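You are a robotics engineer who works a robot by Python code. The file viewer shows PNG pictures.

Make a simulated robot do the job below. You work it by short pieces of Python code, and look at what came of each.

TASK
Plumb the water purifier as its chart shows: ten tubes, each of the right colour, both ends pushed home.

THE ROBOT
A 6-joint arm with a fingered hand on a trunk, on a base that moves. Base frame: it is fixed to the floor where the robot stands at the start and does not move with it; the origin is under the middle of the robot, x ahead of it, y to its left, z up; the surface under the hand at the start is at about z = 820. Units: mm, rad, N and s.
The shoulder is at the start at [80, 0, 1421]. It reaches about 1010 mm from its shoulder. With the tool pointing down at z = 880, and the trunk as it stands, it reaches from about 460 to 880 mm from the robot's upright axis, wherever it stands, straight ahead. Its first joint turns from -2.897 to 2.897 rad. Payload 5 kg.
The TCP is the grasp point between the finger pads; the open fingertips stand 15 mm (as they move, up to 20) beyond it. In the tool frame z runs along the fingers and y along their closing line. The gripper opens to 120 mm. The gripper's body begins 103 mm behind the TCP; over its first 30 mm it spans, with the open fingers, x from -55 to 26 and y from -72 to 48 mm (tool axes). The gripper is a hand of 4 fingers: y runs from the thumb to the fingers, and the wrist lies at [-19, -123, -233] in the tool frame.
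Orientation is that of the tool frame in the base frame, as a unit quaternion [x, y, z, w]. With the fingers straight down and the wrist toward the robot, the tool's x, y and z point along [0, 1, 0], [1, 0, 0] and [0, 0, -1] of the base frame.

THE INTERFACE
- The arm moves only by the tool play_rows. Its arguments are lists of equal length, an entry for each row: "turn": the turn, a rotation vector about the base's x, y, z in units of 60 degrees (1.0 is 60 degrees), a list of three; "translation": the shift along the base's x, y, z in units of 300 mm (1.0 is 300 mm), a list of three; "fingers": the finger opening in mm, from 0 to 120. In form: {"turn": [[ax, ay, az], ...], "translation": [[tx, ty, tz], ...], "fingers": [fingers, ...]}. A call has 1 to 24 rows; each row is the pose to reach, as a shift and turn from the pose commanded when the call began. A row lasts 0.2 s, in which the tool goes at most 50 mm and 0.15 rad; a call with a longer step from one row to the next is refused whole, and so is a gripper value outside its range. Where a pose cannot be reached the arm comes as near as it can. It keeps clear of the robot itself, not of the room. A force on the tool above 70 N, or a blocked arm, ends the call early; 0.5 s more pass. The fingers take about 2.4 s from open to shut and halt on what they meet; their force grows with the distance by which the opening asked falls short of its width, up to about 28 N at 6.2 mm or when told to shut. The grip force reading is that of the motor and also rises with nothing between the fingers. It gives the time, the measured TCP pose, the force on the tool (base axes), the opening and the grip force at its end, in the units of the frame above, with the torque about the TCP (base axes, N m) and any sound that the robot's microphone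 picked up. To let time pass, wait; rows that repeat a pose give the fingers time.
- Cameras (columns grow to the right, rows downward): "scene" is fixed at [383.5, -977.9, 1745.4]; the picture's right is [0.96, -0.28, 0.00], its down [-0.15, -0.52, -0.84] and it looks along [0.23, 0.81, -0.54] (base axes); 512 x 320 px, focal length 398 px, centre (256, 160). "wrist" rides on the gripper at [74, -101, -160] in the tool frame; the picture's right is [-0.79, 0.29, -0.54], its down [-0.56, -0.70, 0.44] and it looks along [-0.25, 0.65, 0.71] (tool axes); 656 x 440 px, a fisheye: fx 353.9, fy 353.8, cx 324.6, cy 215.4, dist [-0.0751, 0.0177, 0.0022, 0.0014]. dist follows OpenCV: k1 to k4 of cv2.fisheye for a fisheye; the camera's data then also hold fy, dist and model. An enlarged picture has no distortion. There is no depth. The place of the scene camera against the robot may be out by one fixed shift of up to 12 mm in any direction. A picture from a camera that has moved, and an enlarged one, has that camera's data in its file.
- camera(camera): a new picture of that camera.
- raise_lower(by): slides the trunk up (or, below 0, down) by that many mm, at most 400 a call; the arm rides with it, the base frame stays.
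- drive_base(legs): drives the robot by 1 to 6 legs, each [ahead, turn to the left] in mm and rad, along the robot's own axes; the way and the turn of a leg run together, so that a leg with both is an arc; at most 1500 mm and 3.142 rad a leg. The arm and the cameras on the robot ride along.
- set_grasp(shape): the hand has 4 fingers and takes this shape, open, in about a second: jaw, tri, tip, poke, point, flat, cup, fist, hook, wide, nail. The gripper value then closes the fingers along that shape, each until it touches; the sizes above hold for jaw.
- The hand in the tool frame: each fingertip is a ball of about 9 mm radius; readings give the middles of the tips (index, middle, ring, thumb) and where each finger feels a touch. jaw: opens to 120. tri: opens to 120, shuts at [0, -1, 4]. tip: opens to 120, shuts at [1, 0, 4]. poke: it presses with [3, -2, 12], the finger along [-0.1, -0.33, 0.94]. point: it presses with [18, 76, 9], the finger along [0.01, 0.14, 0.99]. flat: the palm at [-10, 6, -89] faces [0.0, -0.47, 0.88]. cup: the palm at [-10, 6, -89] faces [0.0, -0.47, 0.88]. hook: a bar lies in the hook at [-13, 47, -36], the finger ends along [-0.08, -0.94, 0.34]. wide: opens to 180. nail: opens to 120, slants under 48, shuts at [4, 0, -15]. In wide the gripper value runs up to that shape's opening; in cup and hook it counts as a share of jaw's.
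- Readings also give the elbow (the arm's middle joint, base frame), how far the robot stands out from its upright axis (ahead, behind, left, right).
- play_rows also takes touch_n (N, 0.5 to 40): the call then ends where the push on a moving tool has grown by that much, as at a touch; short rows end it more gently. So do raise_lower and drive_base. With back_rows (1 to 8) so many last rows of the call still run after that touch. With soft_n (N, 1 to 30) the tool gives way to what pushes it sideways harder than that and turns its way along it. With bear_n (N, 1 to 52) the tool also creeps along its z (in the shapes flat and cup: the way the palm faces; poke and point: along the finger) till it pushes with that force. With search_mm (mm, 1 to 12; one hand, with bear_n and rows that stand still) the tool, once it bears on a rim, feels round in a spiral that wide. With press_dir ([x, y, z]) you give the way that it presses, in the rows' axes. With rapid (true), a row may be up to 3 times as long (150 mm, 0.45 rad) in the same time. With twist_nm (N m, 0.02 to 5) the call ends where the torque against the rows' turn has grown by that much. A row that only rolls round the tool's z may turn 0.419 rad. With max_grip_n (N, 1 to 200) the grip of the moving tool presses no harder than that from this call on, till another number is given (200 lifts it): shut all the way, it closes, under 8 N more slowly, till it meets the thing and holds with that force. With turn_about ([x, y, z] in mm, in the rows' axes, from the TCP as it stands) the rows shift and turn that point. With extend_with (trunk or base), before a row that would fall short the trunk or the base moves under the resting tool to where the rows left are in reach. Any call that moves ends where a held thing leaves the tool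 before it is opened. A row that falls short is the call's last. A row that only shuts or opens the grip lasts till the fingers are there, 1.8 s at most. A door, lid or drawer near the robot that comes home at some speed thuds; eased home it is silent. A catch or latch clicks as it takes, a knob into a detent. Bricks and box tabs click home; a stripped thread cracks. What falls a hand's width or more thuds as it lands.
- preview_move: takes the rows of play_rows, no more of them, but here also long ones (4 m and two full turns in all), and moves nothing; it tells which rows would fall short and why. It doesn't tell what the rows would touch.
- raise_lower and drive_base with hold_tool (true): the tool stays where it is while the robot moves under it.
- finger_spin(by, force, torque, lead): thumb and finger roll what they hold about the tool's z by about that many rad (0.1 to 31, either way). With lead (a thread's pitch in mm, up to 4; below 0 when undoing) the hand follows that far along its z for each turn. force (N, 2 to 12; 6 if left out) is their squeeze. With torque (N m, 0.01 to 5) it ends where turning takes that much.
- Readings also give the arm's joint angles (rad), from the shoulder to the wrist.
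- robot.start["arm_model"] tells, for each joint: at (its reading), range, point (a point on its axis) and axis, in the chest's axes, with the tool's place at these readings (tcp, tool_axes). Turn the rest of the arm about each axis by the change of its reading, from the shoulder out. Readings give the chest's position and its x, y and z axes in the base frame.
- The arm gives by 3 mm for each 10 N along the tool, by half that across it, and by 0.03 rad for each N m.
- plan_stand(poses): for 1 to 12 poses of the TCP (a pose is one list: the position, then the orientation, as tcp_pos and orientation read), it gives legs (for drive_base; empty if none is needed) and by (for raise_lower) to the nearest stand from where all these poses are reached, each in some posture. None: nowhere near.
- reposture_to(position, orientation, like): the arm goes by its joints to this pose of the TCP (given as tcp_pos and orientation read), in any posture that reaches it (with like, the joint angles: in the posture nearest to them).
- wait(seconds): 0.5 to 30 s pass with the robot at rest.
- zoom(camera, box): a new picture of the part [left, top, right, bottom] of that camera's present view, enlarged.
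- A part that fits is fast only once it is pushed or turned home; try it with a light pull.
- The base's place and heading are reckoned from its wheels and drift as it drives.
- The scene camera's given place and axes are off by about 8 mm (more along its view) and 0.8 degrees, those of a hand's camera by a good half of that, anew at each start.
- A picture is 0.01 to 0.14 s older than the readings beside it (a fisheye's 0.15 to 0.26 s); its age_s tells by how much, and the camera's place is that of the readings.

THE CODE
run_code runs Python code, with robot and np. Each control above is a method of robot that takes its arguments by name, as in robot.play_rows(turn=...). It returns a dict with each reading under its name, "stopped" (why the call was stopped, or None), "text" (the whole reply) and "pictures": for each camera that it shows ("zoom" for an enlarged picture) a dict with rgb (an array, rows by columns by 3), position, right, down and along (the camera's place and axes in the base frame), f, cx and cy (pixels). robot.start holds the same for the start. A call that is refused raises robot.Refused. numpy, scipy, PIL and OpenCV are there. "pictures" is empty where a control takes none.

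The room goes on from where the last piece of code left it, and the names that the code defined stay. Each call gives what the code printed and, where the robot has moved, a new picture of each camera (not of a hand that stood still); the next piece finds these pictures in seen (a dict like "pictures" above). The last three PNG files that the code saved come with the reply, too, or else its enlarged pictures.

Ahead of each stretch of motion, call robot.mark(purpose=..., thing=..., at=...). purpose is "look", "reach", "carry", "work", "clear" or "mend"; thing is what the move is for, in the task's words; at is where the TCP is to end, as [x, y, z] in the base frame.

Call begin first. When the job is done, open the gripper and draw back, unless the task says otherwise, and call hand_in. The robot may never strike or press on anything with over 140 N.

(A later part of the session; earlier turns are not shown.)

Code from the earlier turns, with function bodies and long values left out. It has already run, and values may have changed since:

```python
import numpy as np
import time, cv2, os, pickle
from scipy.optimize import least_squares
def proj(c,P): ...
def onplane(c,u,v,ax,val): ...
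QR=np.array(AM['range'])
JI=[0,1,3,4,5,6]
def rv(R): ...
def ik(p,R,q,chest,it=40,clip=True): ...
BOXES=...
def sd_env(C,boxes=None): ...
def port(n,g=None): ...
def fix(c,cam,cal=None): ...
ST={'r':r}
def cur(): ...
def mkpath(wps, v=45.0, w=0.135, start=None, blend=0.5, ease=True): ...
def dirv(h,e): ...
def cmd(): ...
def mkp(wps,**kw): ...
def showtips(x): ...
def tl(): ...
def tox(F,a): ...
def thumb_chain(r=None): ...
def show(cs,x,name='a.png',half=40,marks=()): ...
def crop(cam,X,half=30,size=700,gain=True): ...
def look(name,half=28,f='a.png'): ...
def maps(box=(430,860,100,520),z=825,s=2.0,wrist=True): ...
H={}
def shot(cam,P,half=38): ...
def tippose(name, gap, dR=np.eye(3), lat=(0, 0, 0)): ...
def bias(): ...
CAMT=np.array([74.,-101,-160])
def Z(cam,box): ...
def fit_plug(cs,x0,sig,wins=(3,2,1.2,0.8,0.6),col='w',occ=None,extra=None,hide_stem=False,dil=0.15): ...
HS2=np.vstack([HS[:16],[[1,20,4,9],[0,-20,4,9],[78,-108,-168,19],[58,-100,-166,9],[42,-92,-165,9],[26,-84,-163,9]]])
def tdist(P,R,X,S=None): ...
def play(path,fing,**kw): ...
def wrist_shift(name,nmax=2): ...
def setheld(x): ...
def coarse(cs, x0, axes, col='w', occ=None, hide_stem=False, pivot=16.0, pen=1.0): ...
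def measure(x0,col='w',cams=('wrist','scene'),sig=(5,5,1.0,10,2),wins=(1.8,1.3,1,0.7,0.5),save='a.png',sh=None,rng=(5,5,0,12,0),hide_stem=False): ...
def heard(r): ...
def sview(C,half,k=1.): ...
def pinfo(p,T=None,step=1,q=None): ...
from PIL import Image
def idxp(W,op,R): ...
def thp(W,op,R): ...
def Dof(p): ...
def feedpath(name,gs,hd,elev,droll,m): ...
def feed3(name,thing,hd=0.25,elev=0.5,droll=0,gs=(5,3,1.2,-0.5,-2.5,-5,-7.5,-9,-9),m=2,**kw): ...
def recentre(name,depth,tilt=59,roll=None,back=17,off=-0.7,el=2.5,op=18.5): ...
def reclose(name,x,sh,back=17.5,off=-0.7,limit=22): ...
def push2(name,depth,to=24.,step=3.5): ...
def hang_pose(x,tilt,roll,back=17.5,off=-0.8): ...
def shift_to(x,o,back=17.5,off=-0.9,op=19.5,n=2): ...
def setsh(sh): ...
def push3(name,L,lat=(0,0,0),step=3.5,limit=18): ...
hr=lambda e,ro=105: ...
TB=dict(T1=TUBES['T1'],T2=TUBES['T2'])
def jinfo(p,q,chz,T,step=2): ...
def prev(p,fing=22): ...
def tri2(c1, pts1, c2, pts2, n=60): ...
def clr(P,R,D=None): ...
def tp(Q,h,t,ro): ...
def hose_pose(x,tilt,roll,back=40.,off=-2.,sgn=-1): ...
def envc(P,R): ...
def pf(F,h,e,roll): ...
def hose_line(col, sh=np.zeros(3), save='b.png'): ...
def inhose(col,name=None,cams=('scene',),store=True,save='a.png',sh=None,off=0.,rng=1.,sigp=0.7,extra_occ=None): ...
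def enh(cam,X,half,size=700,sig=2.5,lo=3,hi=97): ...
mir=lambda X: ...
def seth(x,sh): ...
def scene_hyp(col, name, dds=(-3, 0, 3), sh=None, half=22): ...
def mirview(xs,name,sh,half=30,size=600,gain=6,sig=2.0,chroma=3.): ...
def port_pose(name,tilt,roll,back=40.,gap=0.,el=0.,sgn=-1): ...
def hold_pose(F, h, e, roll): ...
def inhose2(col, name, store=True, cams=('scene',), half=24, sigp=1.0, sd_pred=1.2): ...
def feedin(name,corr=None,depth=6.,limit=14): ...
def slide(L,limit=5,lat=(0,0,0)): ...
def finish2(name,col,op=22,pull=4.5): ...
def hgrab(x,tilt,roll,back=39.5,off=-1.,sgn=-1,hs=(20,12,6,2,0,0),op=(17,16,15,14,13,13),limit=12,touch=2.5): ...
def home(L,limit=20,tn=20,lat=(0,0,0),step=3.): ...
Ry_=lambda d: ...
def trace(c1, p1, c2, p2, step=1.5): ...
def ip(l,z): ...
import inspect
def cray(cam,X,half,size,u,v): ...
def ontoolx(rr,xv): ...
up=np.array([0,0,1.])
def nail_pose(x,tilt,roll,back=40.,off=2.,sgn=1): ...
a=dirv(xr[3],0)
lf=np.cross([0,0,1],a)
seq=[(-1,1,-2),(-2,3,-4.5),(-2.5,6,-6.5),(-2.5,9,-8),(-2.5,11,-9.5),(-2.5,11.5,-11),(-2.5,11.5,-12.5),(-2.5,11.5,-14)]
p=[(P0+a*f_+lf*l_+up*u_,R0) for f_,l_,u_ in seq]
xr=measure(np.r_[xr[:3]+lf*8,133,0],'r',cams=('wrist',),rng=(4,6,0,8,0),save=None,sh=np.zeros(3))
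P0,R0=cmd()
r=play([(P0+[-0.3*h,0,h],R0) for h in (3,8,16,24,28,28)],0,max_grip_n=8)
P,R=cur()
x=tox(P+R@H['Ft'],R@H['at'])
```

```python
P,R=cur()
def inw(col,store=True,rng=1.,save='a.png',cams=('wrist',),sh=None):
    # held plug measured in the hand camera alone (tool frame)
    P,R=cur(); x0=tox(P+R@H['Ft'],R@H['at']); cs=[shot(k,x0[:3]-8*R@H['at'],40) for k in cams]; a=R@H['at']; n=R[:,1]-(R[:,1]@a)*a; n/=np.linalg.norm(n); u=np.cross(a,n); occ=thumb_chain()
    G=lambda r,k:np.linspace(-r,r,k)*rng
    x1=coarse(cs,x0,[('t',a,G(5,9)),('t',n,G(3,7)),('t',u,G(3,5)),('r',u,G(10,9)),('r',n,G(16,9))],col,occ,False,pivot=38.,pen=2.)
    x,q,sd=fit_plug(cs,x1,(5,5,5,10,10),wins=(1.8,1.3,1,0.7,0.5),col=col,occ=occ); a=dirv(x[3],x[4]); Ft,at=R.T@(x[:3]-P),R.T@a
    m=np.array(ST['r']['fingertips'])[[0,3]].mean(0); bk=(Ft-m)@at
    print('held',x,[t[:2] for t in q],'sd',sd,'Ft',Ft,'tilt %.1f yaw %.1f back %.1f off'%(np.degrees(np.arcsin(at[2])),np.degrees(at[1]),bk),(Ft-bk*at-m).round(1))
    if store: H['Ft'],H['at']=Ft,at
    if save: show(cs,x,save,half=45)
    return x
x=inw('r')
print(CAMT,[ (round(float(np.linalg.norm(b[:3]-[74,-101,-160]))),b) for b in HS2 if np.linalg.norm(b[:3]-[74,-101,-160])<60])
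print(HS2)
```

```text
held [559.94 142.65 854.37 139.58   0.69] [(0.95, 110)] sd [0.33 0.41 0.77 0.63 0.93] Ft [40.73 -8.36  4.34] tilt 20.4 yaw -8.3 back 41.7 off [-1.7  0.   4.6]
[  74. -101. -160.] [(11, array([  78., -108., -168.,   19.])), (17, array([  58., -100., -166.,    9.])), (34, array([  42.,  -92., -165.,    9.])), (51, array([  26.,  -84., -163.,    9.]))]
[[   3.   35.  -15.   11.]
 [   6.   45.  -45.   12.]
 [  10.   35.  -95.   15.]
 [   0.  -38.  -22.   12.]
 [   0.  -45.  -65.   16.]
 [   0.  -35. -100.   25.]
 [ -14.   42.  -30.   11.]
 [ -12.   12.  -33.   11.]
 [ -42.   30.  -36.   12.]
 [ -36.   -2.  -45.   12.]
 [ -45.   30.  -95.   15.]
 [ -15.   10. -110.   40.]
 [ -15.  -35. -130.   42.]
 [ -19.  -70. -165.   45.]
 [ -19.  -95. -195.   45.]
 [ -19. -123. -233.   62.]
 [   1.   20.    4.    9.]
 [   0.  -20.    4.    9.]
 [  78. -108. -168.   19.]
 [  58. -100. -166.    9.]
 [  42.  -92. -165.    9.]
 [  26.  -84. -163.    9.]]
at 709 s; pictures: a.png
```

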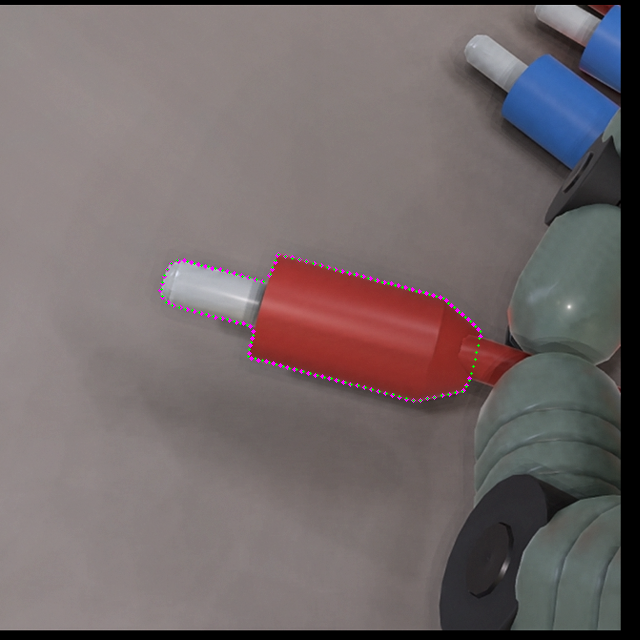

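```python
HS2_tip=HS2.copy()
HS2_nail=HS2.copy(); HS2_nail[0]=[3,30,-22,11]; HS2_nail[1]=[6,40,-48,12]; HS2_nail[3]=[1,-40,-24,13]; HS2_nail[16]=[5,8,-14,10]; HS2_nail[17]=[3,-12,-16,10]
HS2[:]=HS2_nail
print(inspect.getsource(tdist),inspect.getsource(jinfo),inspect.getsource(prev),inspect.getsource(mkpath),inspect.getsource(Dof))
Pq,Rq=hold_pose(x[:3],x[3],x[4],-2); print(Pq-cmd()[0],np.degrees(rv(Rq@cmd()[1].T)))
for ro in (50,60,70,80,90,100):
    for g in (27,0):
        P,R=hold_pose(port('b4')-[g,0,0],0,0,ro); q,ok=ik(P,R,np.array(ST['r']['joint angles']),np.array(ST['r']['chest position']),it=300); print(ro,g,P.round(),clr(P,R),envc(P,R),ok,q[JI].round(2),round(Dof(P,R)))
print(TB)
```

```text
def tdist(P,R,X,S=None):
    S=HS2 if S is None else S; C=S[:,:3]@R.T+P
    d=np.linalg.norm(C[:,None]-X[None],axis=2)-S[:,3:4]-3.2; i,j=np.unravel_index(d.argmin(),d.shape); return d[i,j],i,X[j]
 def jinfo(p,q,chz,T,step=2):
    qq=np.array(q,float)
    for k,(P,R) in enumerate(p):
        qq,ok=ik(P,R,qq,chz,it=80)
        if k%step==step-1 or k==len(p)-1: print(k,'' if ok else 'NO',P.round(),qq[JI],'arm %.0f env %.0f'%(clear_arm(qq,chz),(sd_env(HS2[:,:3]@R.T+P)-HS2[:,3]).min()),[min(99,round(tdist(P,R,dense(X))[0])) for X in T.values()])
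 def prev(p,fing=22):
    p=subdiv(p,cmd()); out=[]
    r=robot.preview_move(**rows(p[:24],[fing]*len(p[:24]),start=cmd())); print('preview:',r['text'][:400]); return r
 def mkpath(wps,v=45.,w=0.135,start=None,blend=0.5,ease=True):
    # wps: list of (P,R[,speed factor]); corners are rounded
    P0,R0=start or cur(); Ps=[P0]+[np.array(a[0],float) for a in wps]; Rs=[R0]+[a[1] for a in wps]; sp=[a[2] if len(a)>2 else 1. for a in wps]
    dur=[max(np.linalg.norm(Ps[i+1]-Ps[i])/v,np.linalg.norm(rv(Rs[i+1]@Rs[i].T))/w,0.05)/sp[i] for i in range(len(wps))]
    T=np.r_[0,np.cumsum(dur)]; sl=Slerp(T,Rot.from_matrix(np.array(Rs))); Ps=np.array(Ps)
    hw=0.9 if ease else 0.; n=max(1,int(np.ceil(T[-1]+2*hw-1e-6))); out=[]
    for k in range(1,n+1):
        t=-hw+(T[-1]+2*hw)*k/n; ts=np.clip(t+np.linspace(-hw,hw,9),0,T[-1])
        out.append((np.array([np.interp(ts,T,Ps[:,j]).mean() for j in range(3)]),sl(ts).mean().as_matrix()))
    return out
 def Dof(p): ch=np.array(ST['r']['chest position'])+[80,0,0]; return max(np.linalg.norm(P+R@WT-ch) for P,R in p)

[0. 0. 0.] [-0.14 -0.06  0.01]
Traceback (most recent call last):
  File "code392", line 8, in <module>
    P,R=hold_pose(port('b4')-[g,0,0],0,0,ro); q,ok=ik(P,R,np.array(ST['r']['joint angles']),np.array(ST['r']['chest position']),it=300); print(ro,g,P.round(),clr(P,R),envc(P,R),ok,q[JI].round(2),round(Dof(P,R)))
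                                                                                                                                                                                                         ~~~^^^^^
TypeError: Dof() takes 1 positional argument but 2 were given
at 709 s; pictures: none, as the robot has not moved
```

```python
def pchk(P,R,q=None):
    q,ok=ik(P,R,np.array(ST['r']['joint angles']) if q is None else q,np.array(ST['r']['chest position']),it=300); return '%s tubes %s env %d %s %s D %d'%(P.round(),clr(P,R),envc(P,R),'' if ok else 'NO',q[JI].round(2),Dof([(P,R)]))
for ro in (50,60,70,80,90,100):
    for g in (27,0):
        print(ro,g,pchk(*hold_pose(port('b4')-[g,0,0],0,0,ro)))
print({k:np.round(v).tolist() for k,v in TB.items()})
```

```text
50 27 [780. 154. 901.] tubes [244, 99, 130, -41] env 18  [-0.13  0.71  1.22  0.14 -1.71  2.09] D 657
50 0 [807. 154. 901.] tubes [241, 97, 128, -37] env -9  [-0.12  0.79  1.07  0.14 -1.64  2.07] D 682
60 27 [780. 156. 903.] tubes [258, 121, 137, -20] env 19  [-0.07  0.69  1.22  0.32 -1.67  2.08] D 658
60 0 [807. 156. 903.] tubes [258, 122, 135, -19] env -7  [-0.06  0.77  1.06  0.32 -1.6   2.05] D 684
70 27 [780. 157. 904.] tubes [263, 127, 144, 6] env 26  [-0.01  0.67  1.18  0.5  -1.62  2.05] D 664
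70 0 [807. 157. 904.] tubes [263, 138, 142, 8] env -1  [-0.01  0.75  1.02  0.5  -1.55  2.02] D 690
80 27 [780. 158. 906.] tubes [269, 132, 146, 32] env 26  [ 0.04  0.66  1.12  0.69 -1.56  2.01] D 675
80 0 [807. 158. 906.] tubes [269, 143, 145, 35] env -1  [ 0.04  0.75  0.95  0.69 -1.5   1.96] D 700
90 27 [780. 159. 907.] tubes [275, 137, 146, 43] env 26  [ 0.08  0.66  1.02  0.87 -1.51  1.94] D 691
90 0 [807. 159. 907.] tubes [276, 148, 146, 54] env -1  [ 0.08  0.76  0.83  0.87 -1.45  1.87] D 715
100 27 [780. 159. 909.] tubes [282, 144, 144, 45] env 26  [ 0.12  0.68  0.88  1.05 -1.47  1.84] D 709
100 0 [807. 159. 909.] tubes [283, 154, 144, 52] env -1  [ 0.11  0.8   0.65  1.06 -1.41  1.74] D 733
{'T1': [[846.0, 379.0, 1110.0], [816.0, 379.0, 1110.0], [796.0, 380.0, 1108.0], [776.0, 381.0, 1106.0], [756.0, 382.0, 1103.0], [737.0, 384.0, 1099.0], [718.0, 387.0, 1092.0], [701.0, 390.0, 1083.0], [683.0, 393.0, 1073.0], [666.0, 395.0, 1063.0], [650.0, 397.0, 1052.0], [637.0, 399.0, 1037.0], [639.0, 405.0, 1019.0], [656.0, 412.0, 1011.0], [675.0, 418.0, 1016.0], [690.0, 422.0, 1028.0], [703.0, 427.0, 1043.0], [715.0, 431.0, 1058.0], [728.0, 436.0, 1073.0], [743.0, 441.0, 1085.0], [759.0, 446.0, 1096.0], [777.0, 451.0, 1103.0], [797.0, 454.0, 1108.0], [816.0, 456.0, 1111.0], [846.0, 456.0, 1110.0]], 'T2': [[846.0, 379.0, 910.0], [816.0, 379.0, 910.0], [797.0, 376.0, 913.0], [780.0, 368.0, 918.0], [764.0, 358.0, 925.0], [748.0, 349.0, 933.0], [733.0, 339.0, 941.0], [718.0, 329.0, 950.0], [703.0, 320.0, 958.0], [686.0, 312.0, 965.0], [670.0, 302.0, 971.0], [658.0, 288.0, 977.0], [655.0, 270.0, 983.0], [665.0, 257.0, 993.0], [681.0, 255.0, 1003.0], [697.0, 254.0, 1015.0], [712.0, 250.0, 1028.0], [724.0, 244.0, 1042.0], [737.0, 239.0, 1056.0], [751.0, 237.0, 1070.0], [766.0, 236.0,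 1083.0], [781.0, 232.0, 1095.0], [798.0, 227.0, 1104.0], [817.0, 225.0, 1110.0], [847.0, 225.0, 1110.0]], 'T10': [[846.0, 456.0, 910.0], [816.0, 456.0, 910.0], [765.0, 452.0, 897.0], [715.0, 440.0, 868.0], [680.0, 420.0, 850.0], [665.0, 385.0, 838.0], [675.0, 340.0, 830.0], [695.0, 315.0, 835.0], [735.0, 308.0, 872.0], [775.0, 303.0, 902.0], [816.0, 302.0, 910.0], [846.0, 302.0, 910.0]], 'T3': [[847.0, 225.0, 910.0], [816.0, 225.0, 909.0], [781.0, 220.0, 911.0], [742.0, 197.0, 925.0], [702.0, 174.0, 942.0], [670.0, 156.0, 963.0], [659.0, 140.0, 984.0], [663.0, 123.0, 1002.0], [692.0, 106.0, 1029.0], [730.0, 91.0, 1061.0], [775.0, 76.0, 1097.0], [816.0, 71.0, 1110.0], [847.0, 71.0, 1110.0]]}
at 709 s; pictures: none, as the robot has not moved
```

```python
W=[((525,115,925),132,5,0),((560,50,1050),112,15,0),((600,10,1170),90,20,0)]
p=mkp([hold_pose(*w) for w in W],v=36); print(len(p)); pinfo(p,TB,2); print(Dof(p))
```

```text
12
0  [588. 115. 852.] [ 0.1   0.29  1.67  0.72 -1.65 -0.5 ] arm 135 env 37 
2  [562.  92. 901.] [ 0.16  0.27  1.85  0.74 -1.78 -0.33] arm 158 env 84 
4  [563.  59. 959.] [ 0.25  0.31  1.95  0.8  -1.87 -0.12] arm 172 env 137 
6  [ 574.   25. 1018.] [ 0.34  0.39  2.01  0.85 -1.93  0.11] arm 174 env 191 
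8  [ 588.   -1. 1081.] [ 0.39  0.47  2.09  0.85 -1.96  0.35] arm 171 env 200 
10  [ 601.  -21. 1137.] [ 0.42  0.55  2.15  0.82 -2.    0.57] arm 173 env 195 
11  [ 603.  -24. 1146.] [ 0.42  0.57  2.16  0.81 -2.    0.61] arm 175 env 195 
560.6895259993307
at 709 s; pictures: none, as the robot has not moved
```

```python
print(QR)
q0=np.array(ST['r']['joint angles'])
for z in (1100,1200):
  for h in (90,45,0):
    for e,ro in ((0,0),(20,0),(20,-20),(20,30),(20,60),(20,85)):
        print(z,h,e,ro,pchk(*hold_pose((620,10,z),h,e,ro),q=np.array([0.3,0.5,0,2,0.8,-1.8,(110-h)/57+0.3])))
```

```text
[[-2.86  2.86]
 [-1.15  2.16]
 [ 0.    0.  ]
 [ 0.03  2.57]
 [-2.86  2.86]
 [-2.01  2.01]
 [-3.    3.  ]]
1100 90 0 0 [ 623.  -30. 1090.] tubes [414, 281, 404, 146] env 174 NO [ 0.27  0.53  2.16  0.4  -2.01  0.3 ] D 425
1100 90 20 0 [ 623.  -24. 1076.] tubes [413, 278, 396, 142] env 174  [ 0.4   0.45  2.06  0.74 -1.85  0.46] D 453
1100 90 20 -20 [ 626.  -25. 1078.] tubes [415, 281, 399, 148] env 182  [ 0.41  0.24  2.21  0.73 -1.46  0.34] D 408
1100 90 20 30 [ 618.  -25. 1076.] tubes [411, 272, 385, 133] env 139 NO [ 0.35  0.73  1.67  0.76 -2.01  0.54] D 561
1100 90 20 60 [ 613.  -26. 1079.] tubes [409, 269, 377, 126] env 89 NO [ 0.29  1.    1.07  0.66 -2.01  0.47] D 677
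1100 90 20 85 [ 611.  -27. 1083.] tubes [408, 262, 366, 121] env -13 NO [ 0.22  1.15  0.53  0.42 -2.01  0.3 ] D 760
1100 45 0 0 [ 594.  -20. 1090.] tubes [380, 278, 403, 164] env 226 NO [-0.05  0.45  2.35 -0.42 -2.01  0.76] D 364
1100 45 20 0 [ 598.  -16. 1076.] tubes [387, 275, 397, 158] env 229  [ 0.08  0.25  2.45 -0.09 -1.81  1.05] D 333
1100 45 20 -20 [ 600.  -19. 1078.] tubes [376, 265, 386, 152] env 236  [-0.11  0.06  2.46 -0.47 -1.42  1.11] D 327
1100 45 20 30 [ 594.  -12. 1076.] tubes [400, 285, 401, 156] env 218 NO [ 0.3   0.48  2.2   0.47 -2.01  1.21] D 413
1100 45 20 60 [ 590.  -10. 1079.] tubes [410, 282, 395, 152] env 198 NO [ 0.41  0.63  1.8   0.94 -2.01  1.39] D 530
1100 45 20 85 [ 587.   -9. 1083.] tubes [406, 280, 386, 146] env 131 NO [ 0.43  0.73  1.38  1.2  -2.01  1.45] D 624
1100 0 0 0 [ 580.    7. 1090.] tubes [319, 238, 368, 136] env 241 NO [-0.35  0.58  2.1  -1.14 -2.01  1.23] D 446
1100 0 20 0 [ 586.    7. 1076.] tubes [319, 234, 361, 129] env 243 NO [-0.38  0.36  2.24 -1.01 -2.01  1.6 ] D 398
1100 0 20 -20 [ 586.    4. 1078.] tubes [241, 223, 350, 118] env 250  [-0.5   0.33  2.06 -1.36 -1.93  1.63] D 456
1100 0 20 30 [ 586.   13. 1076.] tubes [357, 251, 380, 146] env 230 NO [-0.08  0.39  2.41 -0.28 -2.01  1.76] D 351
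1100 0 20 60 [ 585.   18. 1079.] tubes [377, 268, 386, 146] env 218 NO [ 0.27  0.36  2.32  0.57 -2.01  2.05] D 375
1100 0 20 85 [ 584.   20. 1083.] tubes [385, 265, 377, 141] env 208  [ 0.44  0.32  2.11  1.06 -1.97  2.08] D 440
1200 90 0 0 [ 623.  -30. 1190.] tubes [429, 308, 461, 190] env 180 NO [ 0.27  0.78  2.16  0.47 -2.01  0.42] D 427
1200 90 20 0 [ 623.  -24. 1176.] tubes [424, 303, 451, 181] env 176 NO [ 0.4   0.66  2.1   0.81 -2.01  0.64] D 443
1200 90 20 -20 [ 626.  -25. 1178.] tubes [427, 307, 454, 191] env 184  [ 0.41  0.45  2.29  0.73 -1.68  0.54] D 382
1200 90 20 30 [ 618.  -25. 1176.] tubes [420, 292, 439, 168] env 151 NO [ 0.36  0.92  1.68  0.91 -2.01  0.74] D 560
1200 90 20 60 [ 613.  -26. 1179.] tubes [414, 284, 428, 152] env 113 NO [ 0.31  1.17  1.06  0.82 -2.01  0.64] D 673
1200 90 20 85 [ 611.  -27. 1183.] tubes [409, 274, 414, 133] env 41 NO [ 0.22  1.38  0.41  0.46 -2.01  0.33] D 748
1200 45 0 0 [ 594.  -20. 1190.] tubes [410, 312, 462, 214] env 232 NO [-0.08  0.76  2.38 -0.57 -2.01  0.56] D 366
1200 45 20 0 [ 598.  -16. 1176.] tubes [407, 307, 454, 205] env 230 NO [ 0.08  0.54  2.5  -0.1  -2.01  1.01] D 319
1200 45 20 -20 [ 600.  -19. 1178.] tubes [399, 297, 442, 204] env 238  [-0.11  0.34  2.56 -0.48 -1.76  0.94] D 295
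1200 45 20 30 [ 594.  -12. 1176.] tubes [422, 310, 454, 199] env 219 NO [ 0.33  0.75  2.25  0.64 -2.01  1.42] D 411
1200 45 20 60 [ 590.  -10. 1179.] tubes [421, 306, 444, 187] env 199 NO [ 0.43  0.83  1.82  1.15 -2.01  1.65] D 524
1200 45 20 85 [ 587.   -9. 1183.] tubes [418, 297, 434, 181] env 182 NO [ 0.44  0.87  1.44  1.42 -2.01  1.73] D 609
1200 0 0 0 [ 580.    7. 1190.] tubes [369, 276, 431, 202] env 259 NO [-0.37  0.82  2.08 -1.37 -2.01  0.93] D 448
1200 0 20 0 [ 586.    7. 1176.] tubes [365, 270, 422, 193] env 258 NO [-0.39  0.6   2.28 -1.18 -2.01  1.3 ] D 386
1200 0 20 -20 [ 586.    4. 1178.] tubes [298, 260, 409, 180] env 253  [-0.5   0.52  2.13 -1.47 -1.97  1.35] D 433
1200 0 20 30 [ 586.   13. 1176.] tubes [382, 289, 442, 201] env 256 NO [-0.15  0.74  2.52 -0.59 -2.01  1.47] D 348
1200 0 20 60 [ 585.   18. 1179.] tubes [402, 295, 440, 194] env 254 NO [ 0.31  0.64  2.38  0.78 -2.01  2.33] D 367
1200 0 20 85 [ 584.   20. 1183.] tubes [400, 289, 427, 182] env 252 NO [ 0.44  0.52  2.18  1.19 -2.01  2.36] D 418
at 709 s; pictures: none, as the robot has not moved
```

```python
for W in ([((525,115,930),130,10,0),((560,50,1060),108,35,0),((610,10,1200),80,50,0),((620,0,1230),40,55,20),((620,20,1200),5,50,60),((660,40,1080),0,30,80),((740,80,950),0,5,85)],):
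    p=mkp([hold_pose(*w) for w in W],v=36); print(len(p)); pinfo(p,TB,2); print(Dof(p))
```

```text
27
0  [588. 115. 852.] [ 0.1   0.29  1.67  0.73 -1.65 -0.5 ] arm 135 env 37 
2  [560.  92. 903.] [ 0.18  0.27  1.82  0.79 -1.78 -0.28] arm 155 env 81 
4  [559.  64. 957.] [ 0.3   0.3   1.87  0.93 -1.84 -0.04] arm 165 env 124 
6  [ 568.   35. 1010.] [ 0.4   0.33  1.89  1.06 -1.84  0.22] arm 173 env 166 
8  [ 583.   15. 1070.] [ 0.47  0.35  1.98  1.12 -1.77  0.49] arm 182 env 205 
10  [ 602.   -1. 1134.] [ 0.49  0.36  2.11  1.08 -1.66  0.77] arm 185 env 199 
12  [ 610.   -8. 1171.] [ 0.48  0.34  2.26  0.94 -1.61  1.07] arm 187 env 202 
14  [ 609.   -8. 1186.] [ 0.41  0.31  2.4   0.72 -1.62  1.37] arm 188 env 214 
16  [ 604.    8. 1178.] [ 0.36  0.29  2.43  0.67 -1.67  1.62] arm 191 env 222 
18  [ 604.   28. 1151.] [ 0.34  0.25  2.39  0.72 -1.7   1.82] arm 196 env 225 
20  [ 619.   42. 1091.] [ 0.33  0.25  2.2   0.83 -1.72  1.87] arm 192 env 210 
22  [ 644.   59. 1031.] [ 0.3   0.29  1.97  0.87 -1.74  1.92] arm 174 env 157 
24  [681.  79. 974.] [ 0.23  0.38  1.7   0.84 -1.74  1.98] arm 155 env 102 
26  [701.  90. 943.] [ 0.2   0.45  1.53  0.83 -1.74  2.  ] arm 150 env 73 
595.5224036368926
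at 709 s; pictures: none, as the robot has not moved
```

```python
W=[((525,115,930),130,10,0),((560,50,1060),108,35,0),((600,10,1190),80,50,0)]
p=mkp([hold_pose(*w) for w in W],v=33); robot.mark(purpose='carry',thing='red tube to WASTE',at=p[-1][0].round().tolist())
r=play(p,0,max_grip_n=12); tl(); print(r['wrist_force'],r['stopped'],heard(r))
Image.fromarray(sview((660,30,1000),260,0.8)).save('b.png')
```

```text
idx [5.3, 7.0, -13.7] thb [2.4, -12.7, -15.5] touch None None gap 0.1 grip 5.0
[-0.7, -0.2, -0.7] None []
at 712 s; pictures: scene, wrist, b.png
```

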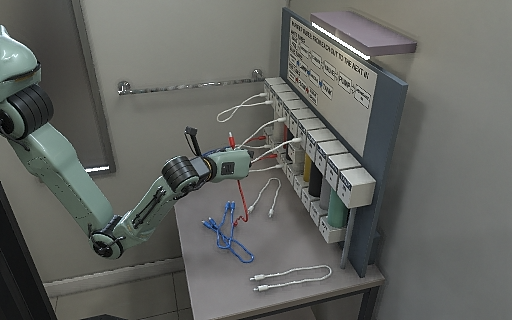

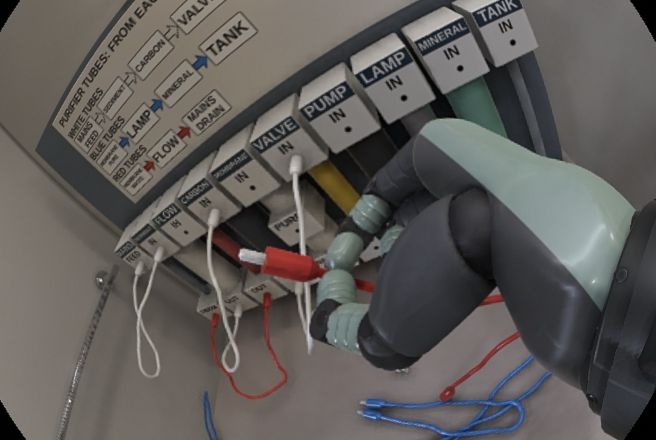

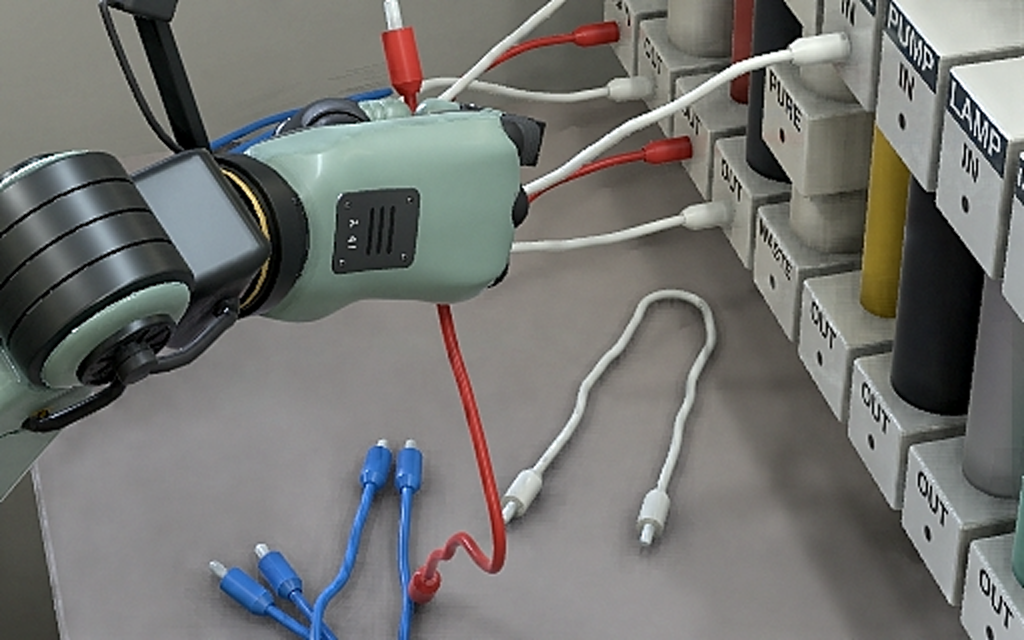

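```python
x=inw('r',save=None)
maps(box=(430,860,-310,300),z=825,s=1.6,wrist=False)
cw=fix(Z('wrist',[380,270,600,440]),'wrist'); cs_=fix(Z('scene',[205,170,285,250]),'scene')
ims=[cv2.resize(c['rgb'],None,fx=800/c['rgb'].shape[0],fy=800/c['rgb'].shape[0],interpolation=cv2.INTER_CUBIC) for c in (cw,cs_)]; print([c['rgb'].shape for c in (cw,cs_)],[i.shape for i in ims])
Image.fromarray(np.hstack(ims)).save('a.png')
```

```text
held [ 595.64    3.85 1190.91   97.18   60.01] [(1.0, 106)] sd [0.93 0.89 0.7  2.75 1.36] Ft [ 41.3  -13.34  -2.25] tilt 9.0 yaw -16.3 back 40.3 off [-0.7  1.   6. ]
[(656, 656, 3), (320, 512, 3)] [(800, 800, 3), (800, 1280, 3)]
at 713 s; pictures: map.png
```

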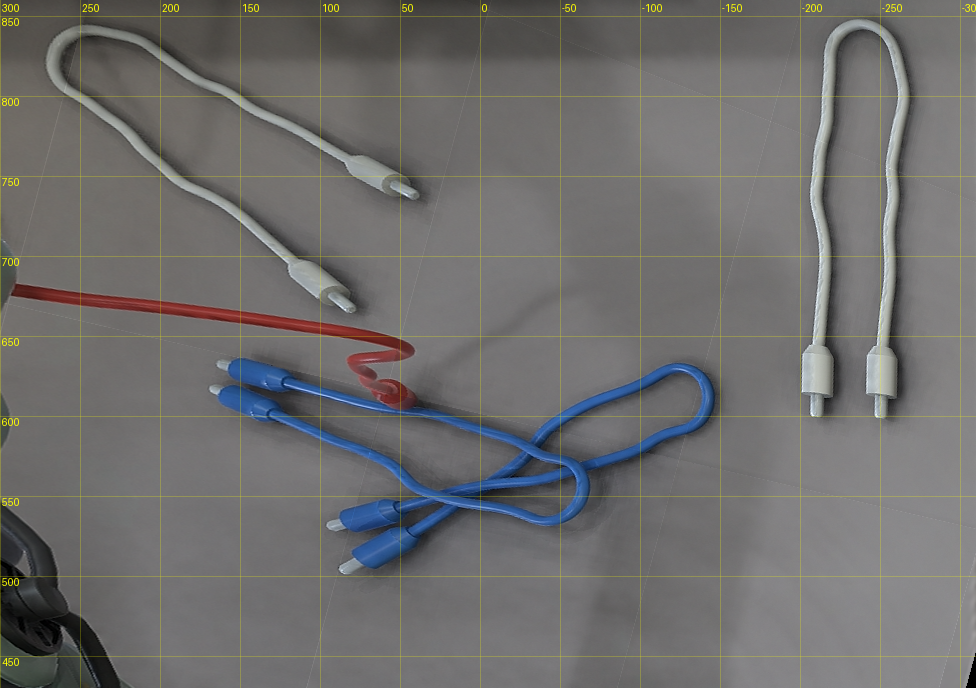

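```python
def setnom(Ft,tilt,yaw,sg=1):
    H['Ft']=np.array(Ft,float); s,y_=np.sin(np.radians(tilt)),np.radians(yaw); H['at']=np.array([sg*np.sqrt(1-s*s-y_*y_),y_,s])
setnom([40.73,-8.36,4.34],20.4,-8.3)
W=[((625,-20,1235),55,52,0),((675,-85,1225),5,50,10),((665,-70,1120),-3,35,35),((680,-10,1010),0,15,60)]
p=mkp([hold_pose(*w) for w in W],v=36); print(len(p)); pinfo(p,TB,2); print(Dof(p))
```

```text
19
0  [ 601.  -11. 1156.] [ 0.51  0.33  2.21  1.02 -1.62  0.92] arm 188 env 205 
2  [ 610.  -24. 1180.] [ 0.47  0.31  2.35  0.81 -1.57  1.1 ] arm 189 env 207 
4  [ 622.  -40. 1196.] [ 0.38  0.3   2.45  0.5  -1.55  1.29] arm 186 env 209 
6  [ 635.  -58. 1193.] [ 0.25  0.29  2.49  0.14 -1.56  1.46] arm 182 env 204 
8  [ 649.  -76. 1190.] [ 0.1   0.32  2.46 -0.22 -1.6   1.62] arm 174 env 199 
10  [ 652.  -81. 1163.] [ 0.06  0.34  2.41 -0.32 -1.71  1.73] arm 170 env 194 
12  [ 641.  -67. 1107.] [ 0.15  0.32  2.37 -0.08 -1.83  1.79] arm 175 env 203 
14  [ 639.  -44. 1059.] [ 0.21  0.32  2.27  0.16 -1.91  1.85] arm 176 env 199 
16  [ 641.  -16. 1016.] [ 0.25  0.34  2.12  0.38 -1.95  1.9 ] arm 174 env 159 
18  [643.  -2. 993.] [ 0.27  0.35  2.02  0.48 -1.96  1.91] arm 171 env 134 
466.7023186686099
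at 713 s; pictures: none, as the robot has not moved
```

```python
robot.mark(purpose='carry',thing='red tube to WASTE',at=p[-1][0].round().tolist())
r=play(p,0,max_grip_n=12); tl(); print(r['wrist_force'],r['stopped'],heard(r))
x=inw('r',rng=1.3)
Image.fromarray(sview((660,-20,900),220,0.8)).save('b.png')
```

```text
idx [6.2, 6.9, -13.2] thb [2.1, -12.0, -15.0] touch None None gap 0.1 grip 5.7
[-0.3, -0.3, -0.1] None []
held [ 676.49  -12.3  1017.     -4.95   23.36] [(0.93, 106)] sd [0.36 0.53 0.93 1.13 1.79] Ft [ 41.54 -12.19  -1.31] tilt 12.0 yaw -12.9 back 40.4 off [-1.1 -0.6  4.4]
at 717 s; pictures: scene, wrist, a.png, b.png
```

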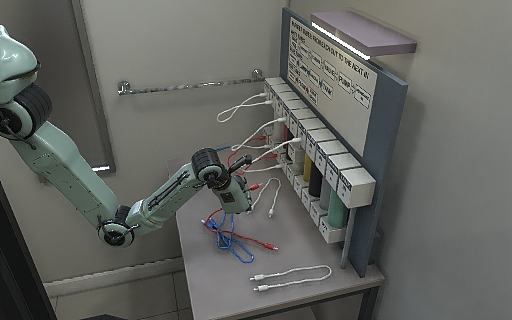

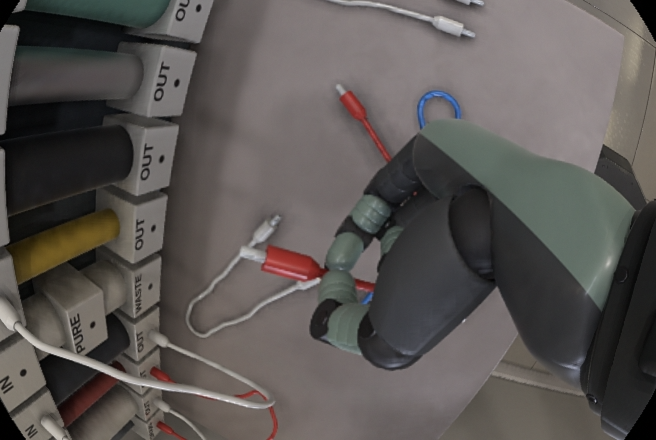

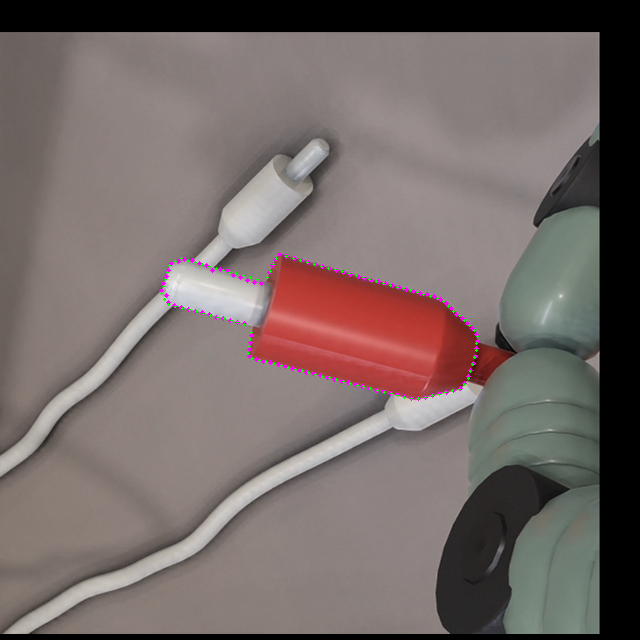

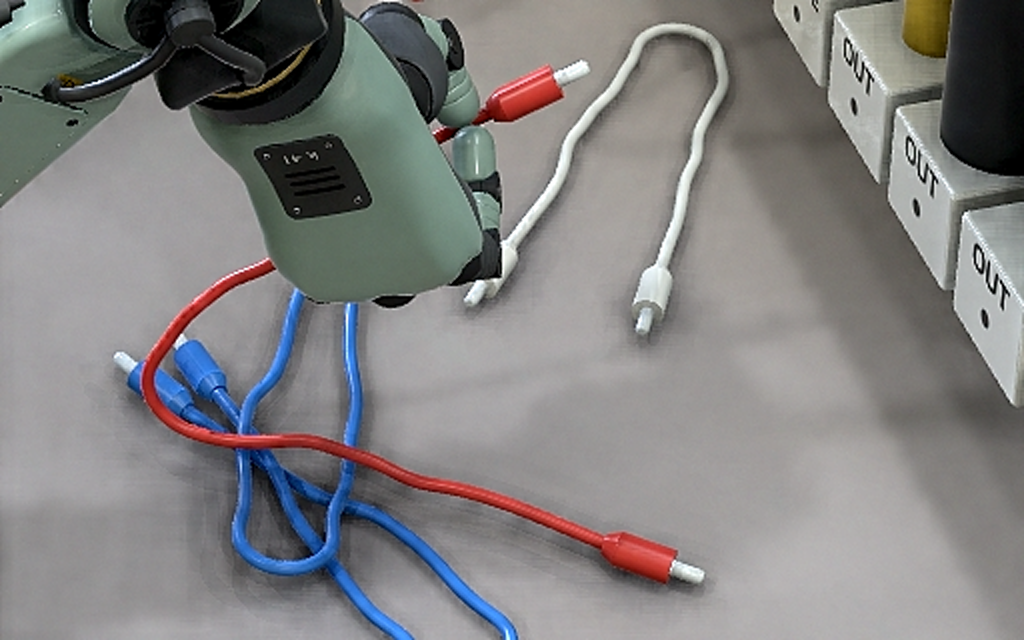

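```python
setnom([41,-10.3,1.5],18,-9)
W=[((750,55,945),0,5,80),((790,125,914),0,0,90),((port('b4')-[38,0,0]),0,0,92)]
p=mkp([hold_pose(*w) for w in W],v=36); print(len(p)); pinfo(p,TB,1); print(Dof(p))
robot.mark(purpose='carry',thing='red tube to WASTE',at=p[-1][0].round().tolist())
r=play(p+p[-1:],0,max_grip_n=12); tl(); print(r['wrist_force'],r['stopped'],heard(r))
x=inw('r',rng=1.3)
Image.fromarray(sview((700,50,900),220,0.8)).save('b.png')
```

```text
9
0  [648.   4. 989.] [ 0.26  0.36  1.98  0.5  -1.95  1.92] arm 169 env 129 
1  [662.  18. 977.] [ 0.25  0.38  1.88  0.56 -1.92  1.94] arm 164 env 115 
2  [682.  38. 960.] [ 0.24  0.43  1.73  0.64 -1.87  1.95] arm 158 env 96 
3  [701.  58. 944.] [ 0.22  0.47  1.56  0.72 -1.82  1.95] arm 155 env 79 
4  [718.  82. 931.] [ 0.2   0.51  1.42  0.78 -1.76  1.95] arm 153 env 64 
5  [734. 108. 921.] [ 0.16  0.55  1.29  0.83 -1.7   1.95] arm 136 env 53 
6  [750. 135. 913.] [ 0.13  0.6   1.16  0.87 -1.63  1.94] arm 120 env 43 
7  [763. 153. 908.] [ 0.1   0.63  1.05  0.9  -1.57  1.92] arm 108 env 35 
8  [769. 160. 907.] [ 0.09  0.65  1.01  0.91 -1.55  1.91] arm 102 env 29 
691.4369791348529
   idx [6.2, 6.9, -13.2] thb [2.1, -12.0, -15.0] touch None None gap 0.1 grip 5.3
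[0.1, -0.1, -0.5] None []
held [807.82 147.97 908.97  -5.05  -1.73] [(0.88, 109)] sd [0.09 1.04 0.59 1.72 0.98] Ft [41.54 -9.37  1.08] tilt 13.2 yaw -7.4 back 40.4 off [-1.6 -1.6  6. ]
at 720 s; pictures: scene, wrist, a.png, b.png
```

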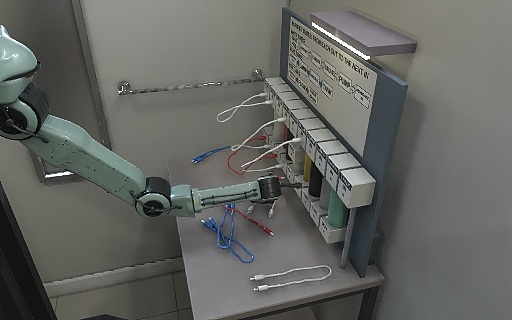

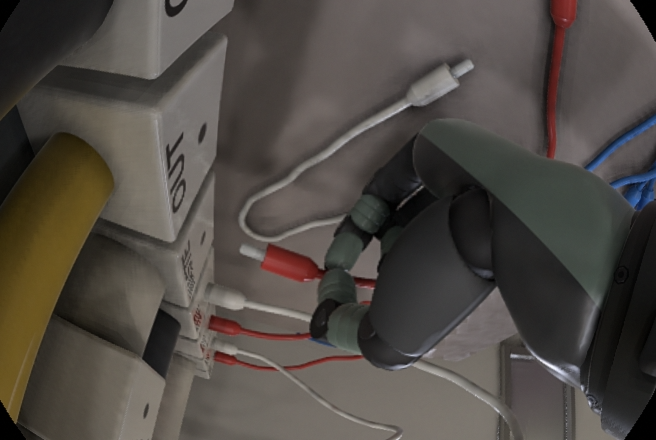

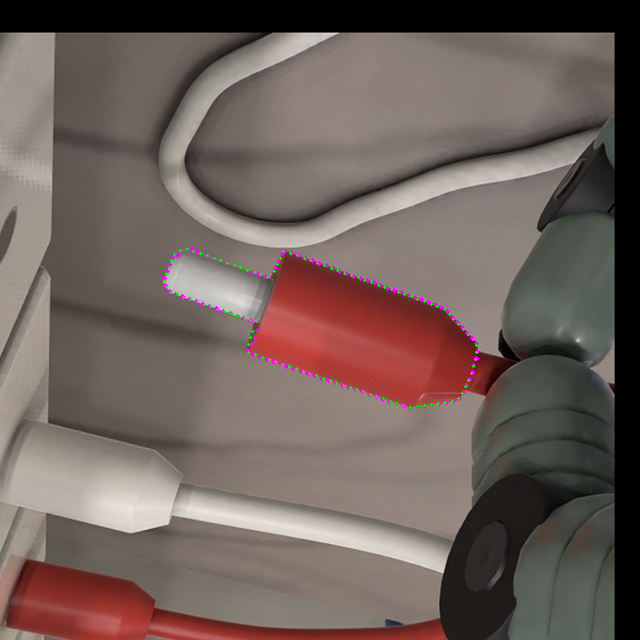

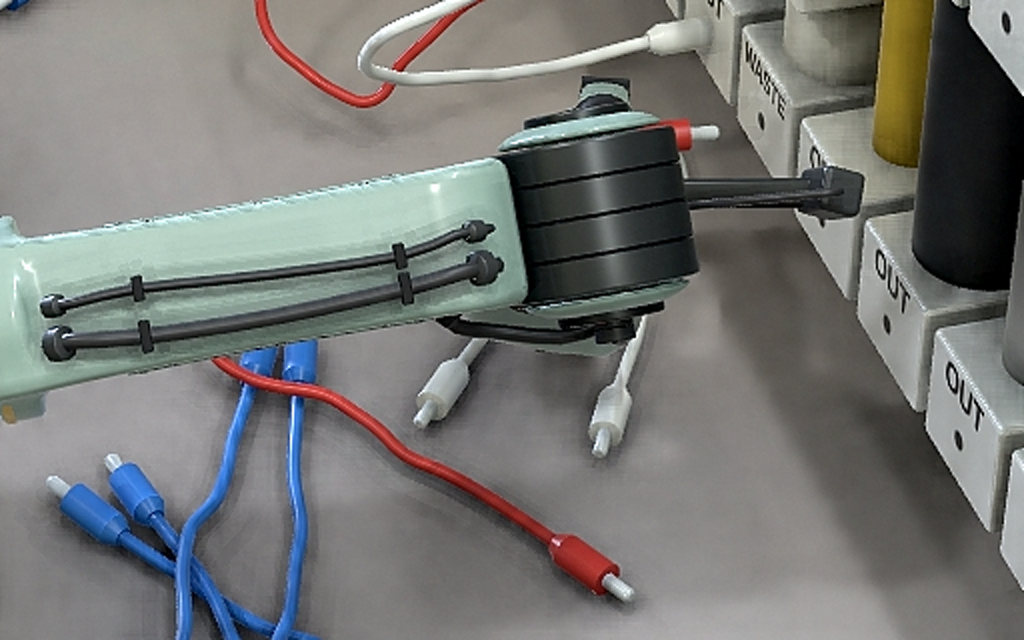

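```python
P,R=cur(); print('cam',P+R@CAMT, P+R@HS2[18,:3]); print(BOXES)
c=fix(Z('scene',[280,150,360,230]),'scene'); im=cv2.resize(c['rgb'],None,fx=3,fy=3,interpolation=cv2.INTER_CUBIC).astype(np.float32); im=(np.clip(im/200,0,1)**0.6*255).astype(np.uint8)
def circ(im,c,k,C,r,col=(255,0,0),n=60):
    t=np.linspace(0,2*np.pi,n); X=np.array(C,float)+r*np.c_[np.cos(t),np.sin(t),0*t]
    for u,v in (proj(c,X)+0.5)*k-0.5: cv2.circle(im,(int(u),int(v)),1,col,-1)
for u,v in (proj(c,np.array([P+R@CAMT,P+R@HS2[18,:3]]))+0.5)*3: cv2.circle(im,(int(u),int(v)),4,(0,255,0),-1)
Image.fromarray(im).save('a.png'); cS=c
```

```text
cam [802.25 -18.46 996.51] [ 804.6   -27.56 1002.9 ]
[([420, -305, 780], [960, 525, 820]), ([847.0893224116985, np.float64(-273.72067365077555), 1092.1044047157807], [922.0893224116985, np.float64(493.20194218809297), 1168.1044047157807]), ([847.0893224116985, np.float64(-196.72927189090126), 892.1354642953279], [922.0893224116985, np.float64(493.20194218809297), 946.1354642953279]), ([847.0893224116985, 111.23633514859586, 992.1199345055543], [922.0893224116985, 185.23633514859586, 1046.1199345055543]), ([855.0893224116985, np.float64(-196.72927189090126), 910.1354642953279], [922.0893224116985, np.float64(493.20194218809297), 1110.1044047157807]), ([912.0893224116985, -300, 820], [957.0893224116985, 510, 1480]), ([-300, 660, 0], [1100, 800, 2500]), ([150, 605, 1110], [890, 665, 1140])]
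at 720 s; pictures: a.png
```

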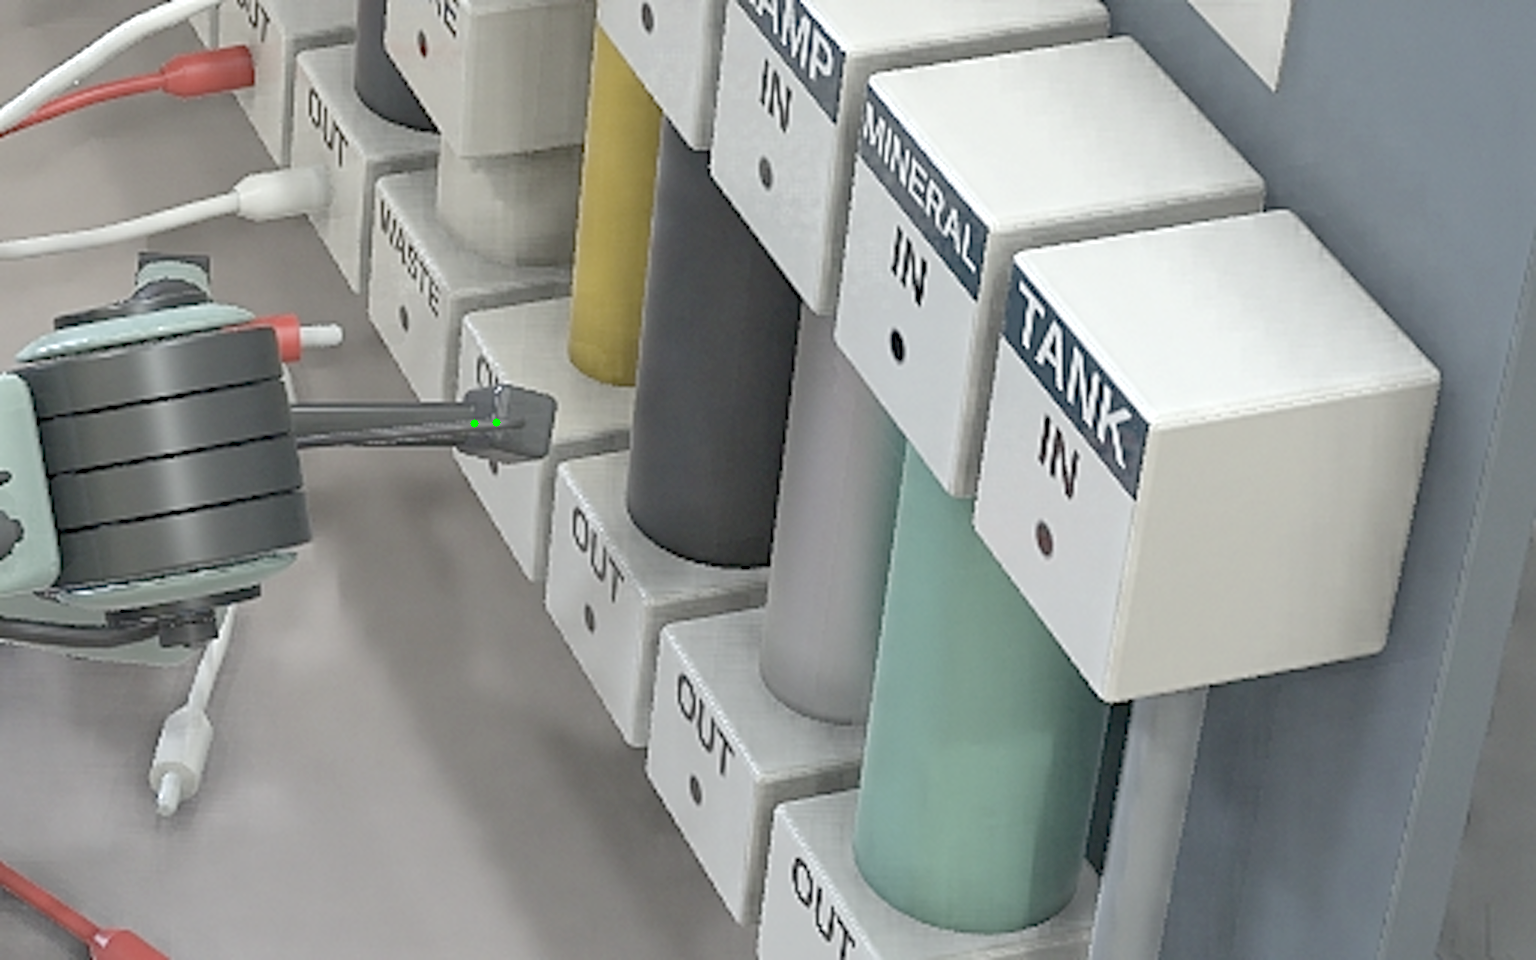

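```python
def sp_(u,v,ax,val,k=3): return onplane(cS,(u+.5)/k-.5,(v+.5)/k-.5,ax,val)
for nm,pts in (('yellow',[(570,355),(590,378),(620,385)]),('black',[(628,505),(660,545),(700,562),(750,568)]),('grey',[(761,672),(790,710),(850,725)]),('green',[(853,858),(890,912),(980,933),(1050,915),(1075,890)]),('membr',[(437,225),(480,258),(540,265)])):
    X=np.array([sp_(u,v,2,946) for u,v in pts]); f_=least_squares(lambda q:np.r_[np.linalg.norm(X[:,:2]-q[:2],axis=1)-q[2]],[885,X[0,1],25]); print(nm,f_.x)
print(sp_(665,628,2,946),sp_(762,785,2,946),sp_(556,400,1,-28),sp_(547,457,1,-28),sp_(556,400,1,-18))
```

```text
yellow [881.53  65.59  13.82]
black [885.67  -9.3   28.92]
grey [883.07 -87.48  19.97]
green [ 884.2  -163.26   28.48]
membr [879.6  142.04  25.49]
[846.67 -56.11 946.  ] [ 846.21 -123.33  946.  ] [ 821.26  -28.   1007.42] [820.1  -28.   988.64] [825.74 -18.   999.58]
at 720 s; pictures: none, as the robot has not moved
```

```python
def camgap(P,R):
    C=P+R@HS2[18,:3]; d=[np.hypot(C[0]-cx,C[1]-cy)-rr_-18 for cx,cy,rr_ in ((883,148,27),(882,69,14),(885,-7,29),(883,-85,20),(884,-161,29))]
    return round(min(min(d),float(sd_env(C[None],BOXES[:4]+BOXES[5:])[0])-18),1)
print(bias(),wrist_shift('b4',2),wrist_shift('b5',2),camgap(*cur()))
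H['b']=bias(); H['dR']=cur()[1]@cmd()[1].T
x,sh=inhose2('r','b4',cams=('wrist','scene'))
```

```text
[-0.35 -0.6  -1.04] (array([-0.01,  1.59,  0.55]), 1) (None, 0) 36.0
pred [807.81 149.27 909.61  -5.05  -1.73] 
fit  [807.93 149.16 910.18  -5.34  -0.86] [(0.96, 109), (0, 0)] sd [0.08 0.71 0.4  1.13 0.65] sh [-0.01  1.3   0.64] tip-port [-25.42  -0.36  -0.16]
at 720 s; pictures: a.png
```

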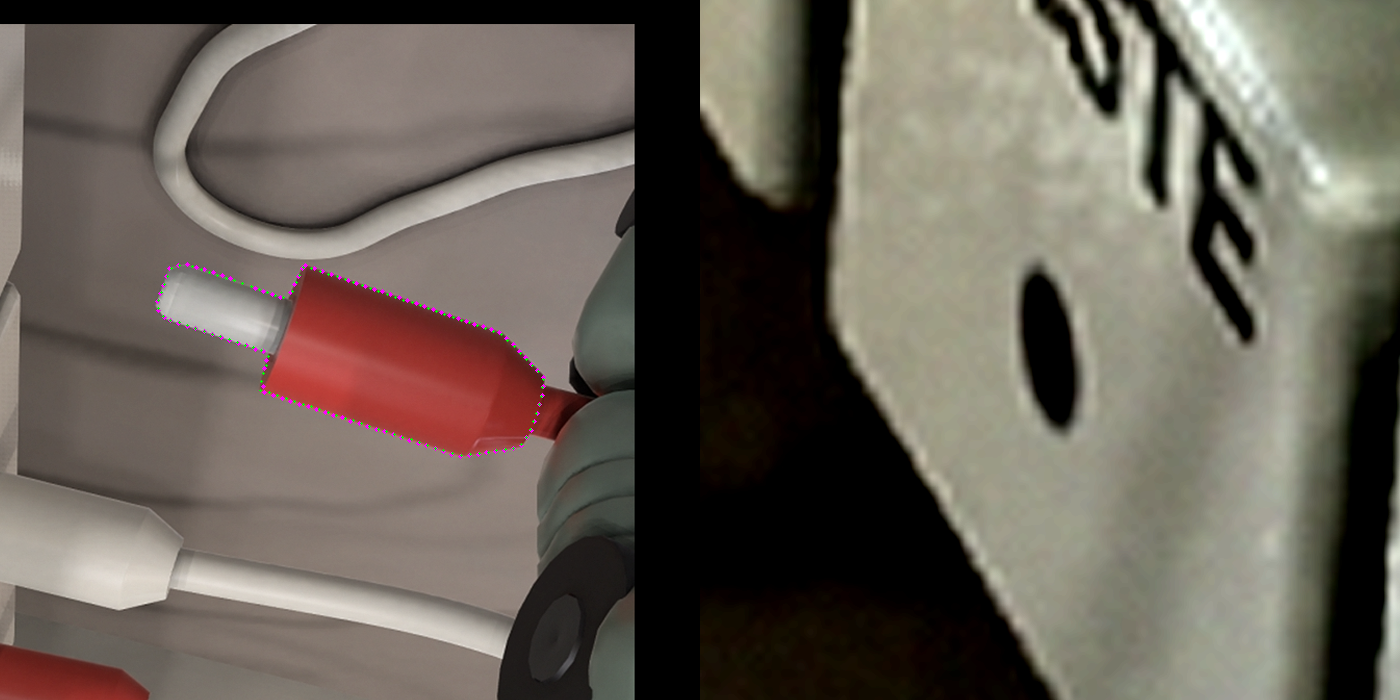

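```python
p=feedpath('b4',(19,13,8,5,4,4),-3.5,0.,7,4)
for P_,R_ in p: print(camgap(P_+H['b'],R_),pchk(P_+H['b'],R_))
Pf,Rf=tippose('b4',-9,p[-1][1]@cmd()[1].T); print('fed',camgap(Pf+H['b'],Rf))
robot.mark(purpose='carry',thing='red tube end into WASTE',at=p[-1][0].round().tolist())
r=play(p,0,max_grip_n=12); print(r['wrist_force'])
x,sh=inhose2('r','b4',cams=('wrist',),store=False)
look('b4',22,'b.png')
```

```text
28.3 [773. 161. 907.] tubes [276, 136, 143, 42] env 23  [ 0.1   0.67  0.96  0.94 -1.54  1.87] D 699
22.2 [779. 161. 907.] tubes [277, 140, 143, 45] env 16  [ 0.1   0.7   0.89  0.96 -1.52  1.83] D 707
17.3 [784. 161. 907.] tubes [279, 142, 143, 48] env 11  [ 0.11  0.73  0.83  0.98 -1.51  1.79] D 715
14.3 [787. 160. 907.] tubes [280, 145, 143, 50] env 7  [ 0.11  0.75  0.77  1.   -1.5   1.75] D 722
14.2 [788. 160. 907.] tubes [281, 146, 143, 51] env 6  [ 0.11  0.76  0.74  1.03 -1.49  1.73] D 725
15.0 [788. 160. 907.] tubes [282, 146, 143, 51] env 6  [ 0.12  0.77  0.71  1.05 -1.48  1.72] D 727
fed 3.8
[-1.1, 0.4, 0.5]
pred [830.45 145.91 907.77  -3.43   0.2 ] 
fit  [830.13 145.43 907.01  -5.84  -0.13] [(0.94, 108)] sd [0.16 0.79 0.34 1.79 0.77] sh [ 0.01 -0.33 -2.4 ] tip-port [-3.23 -4.21 -3.16]
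at 721 s; pictures: scene, wrist, a.png, b.png
```

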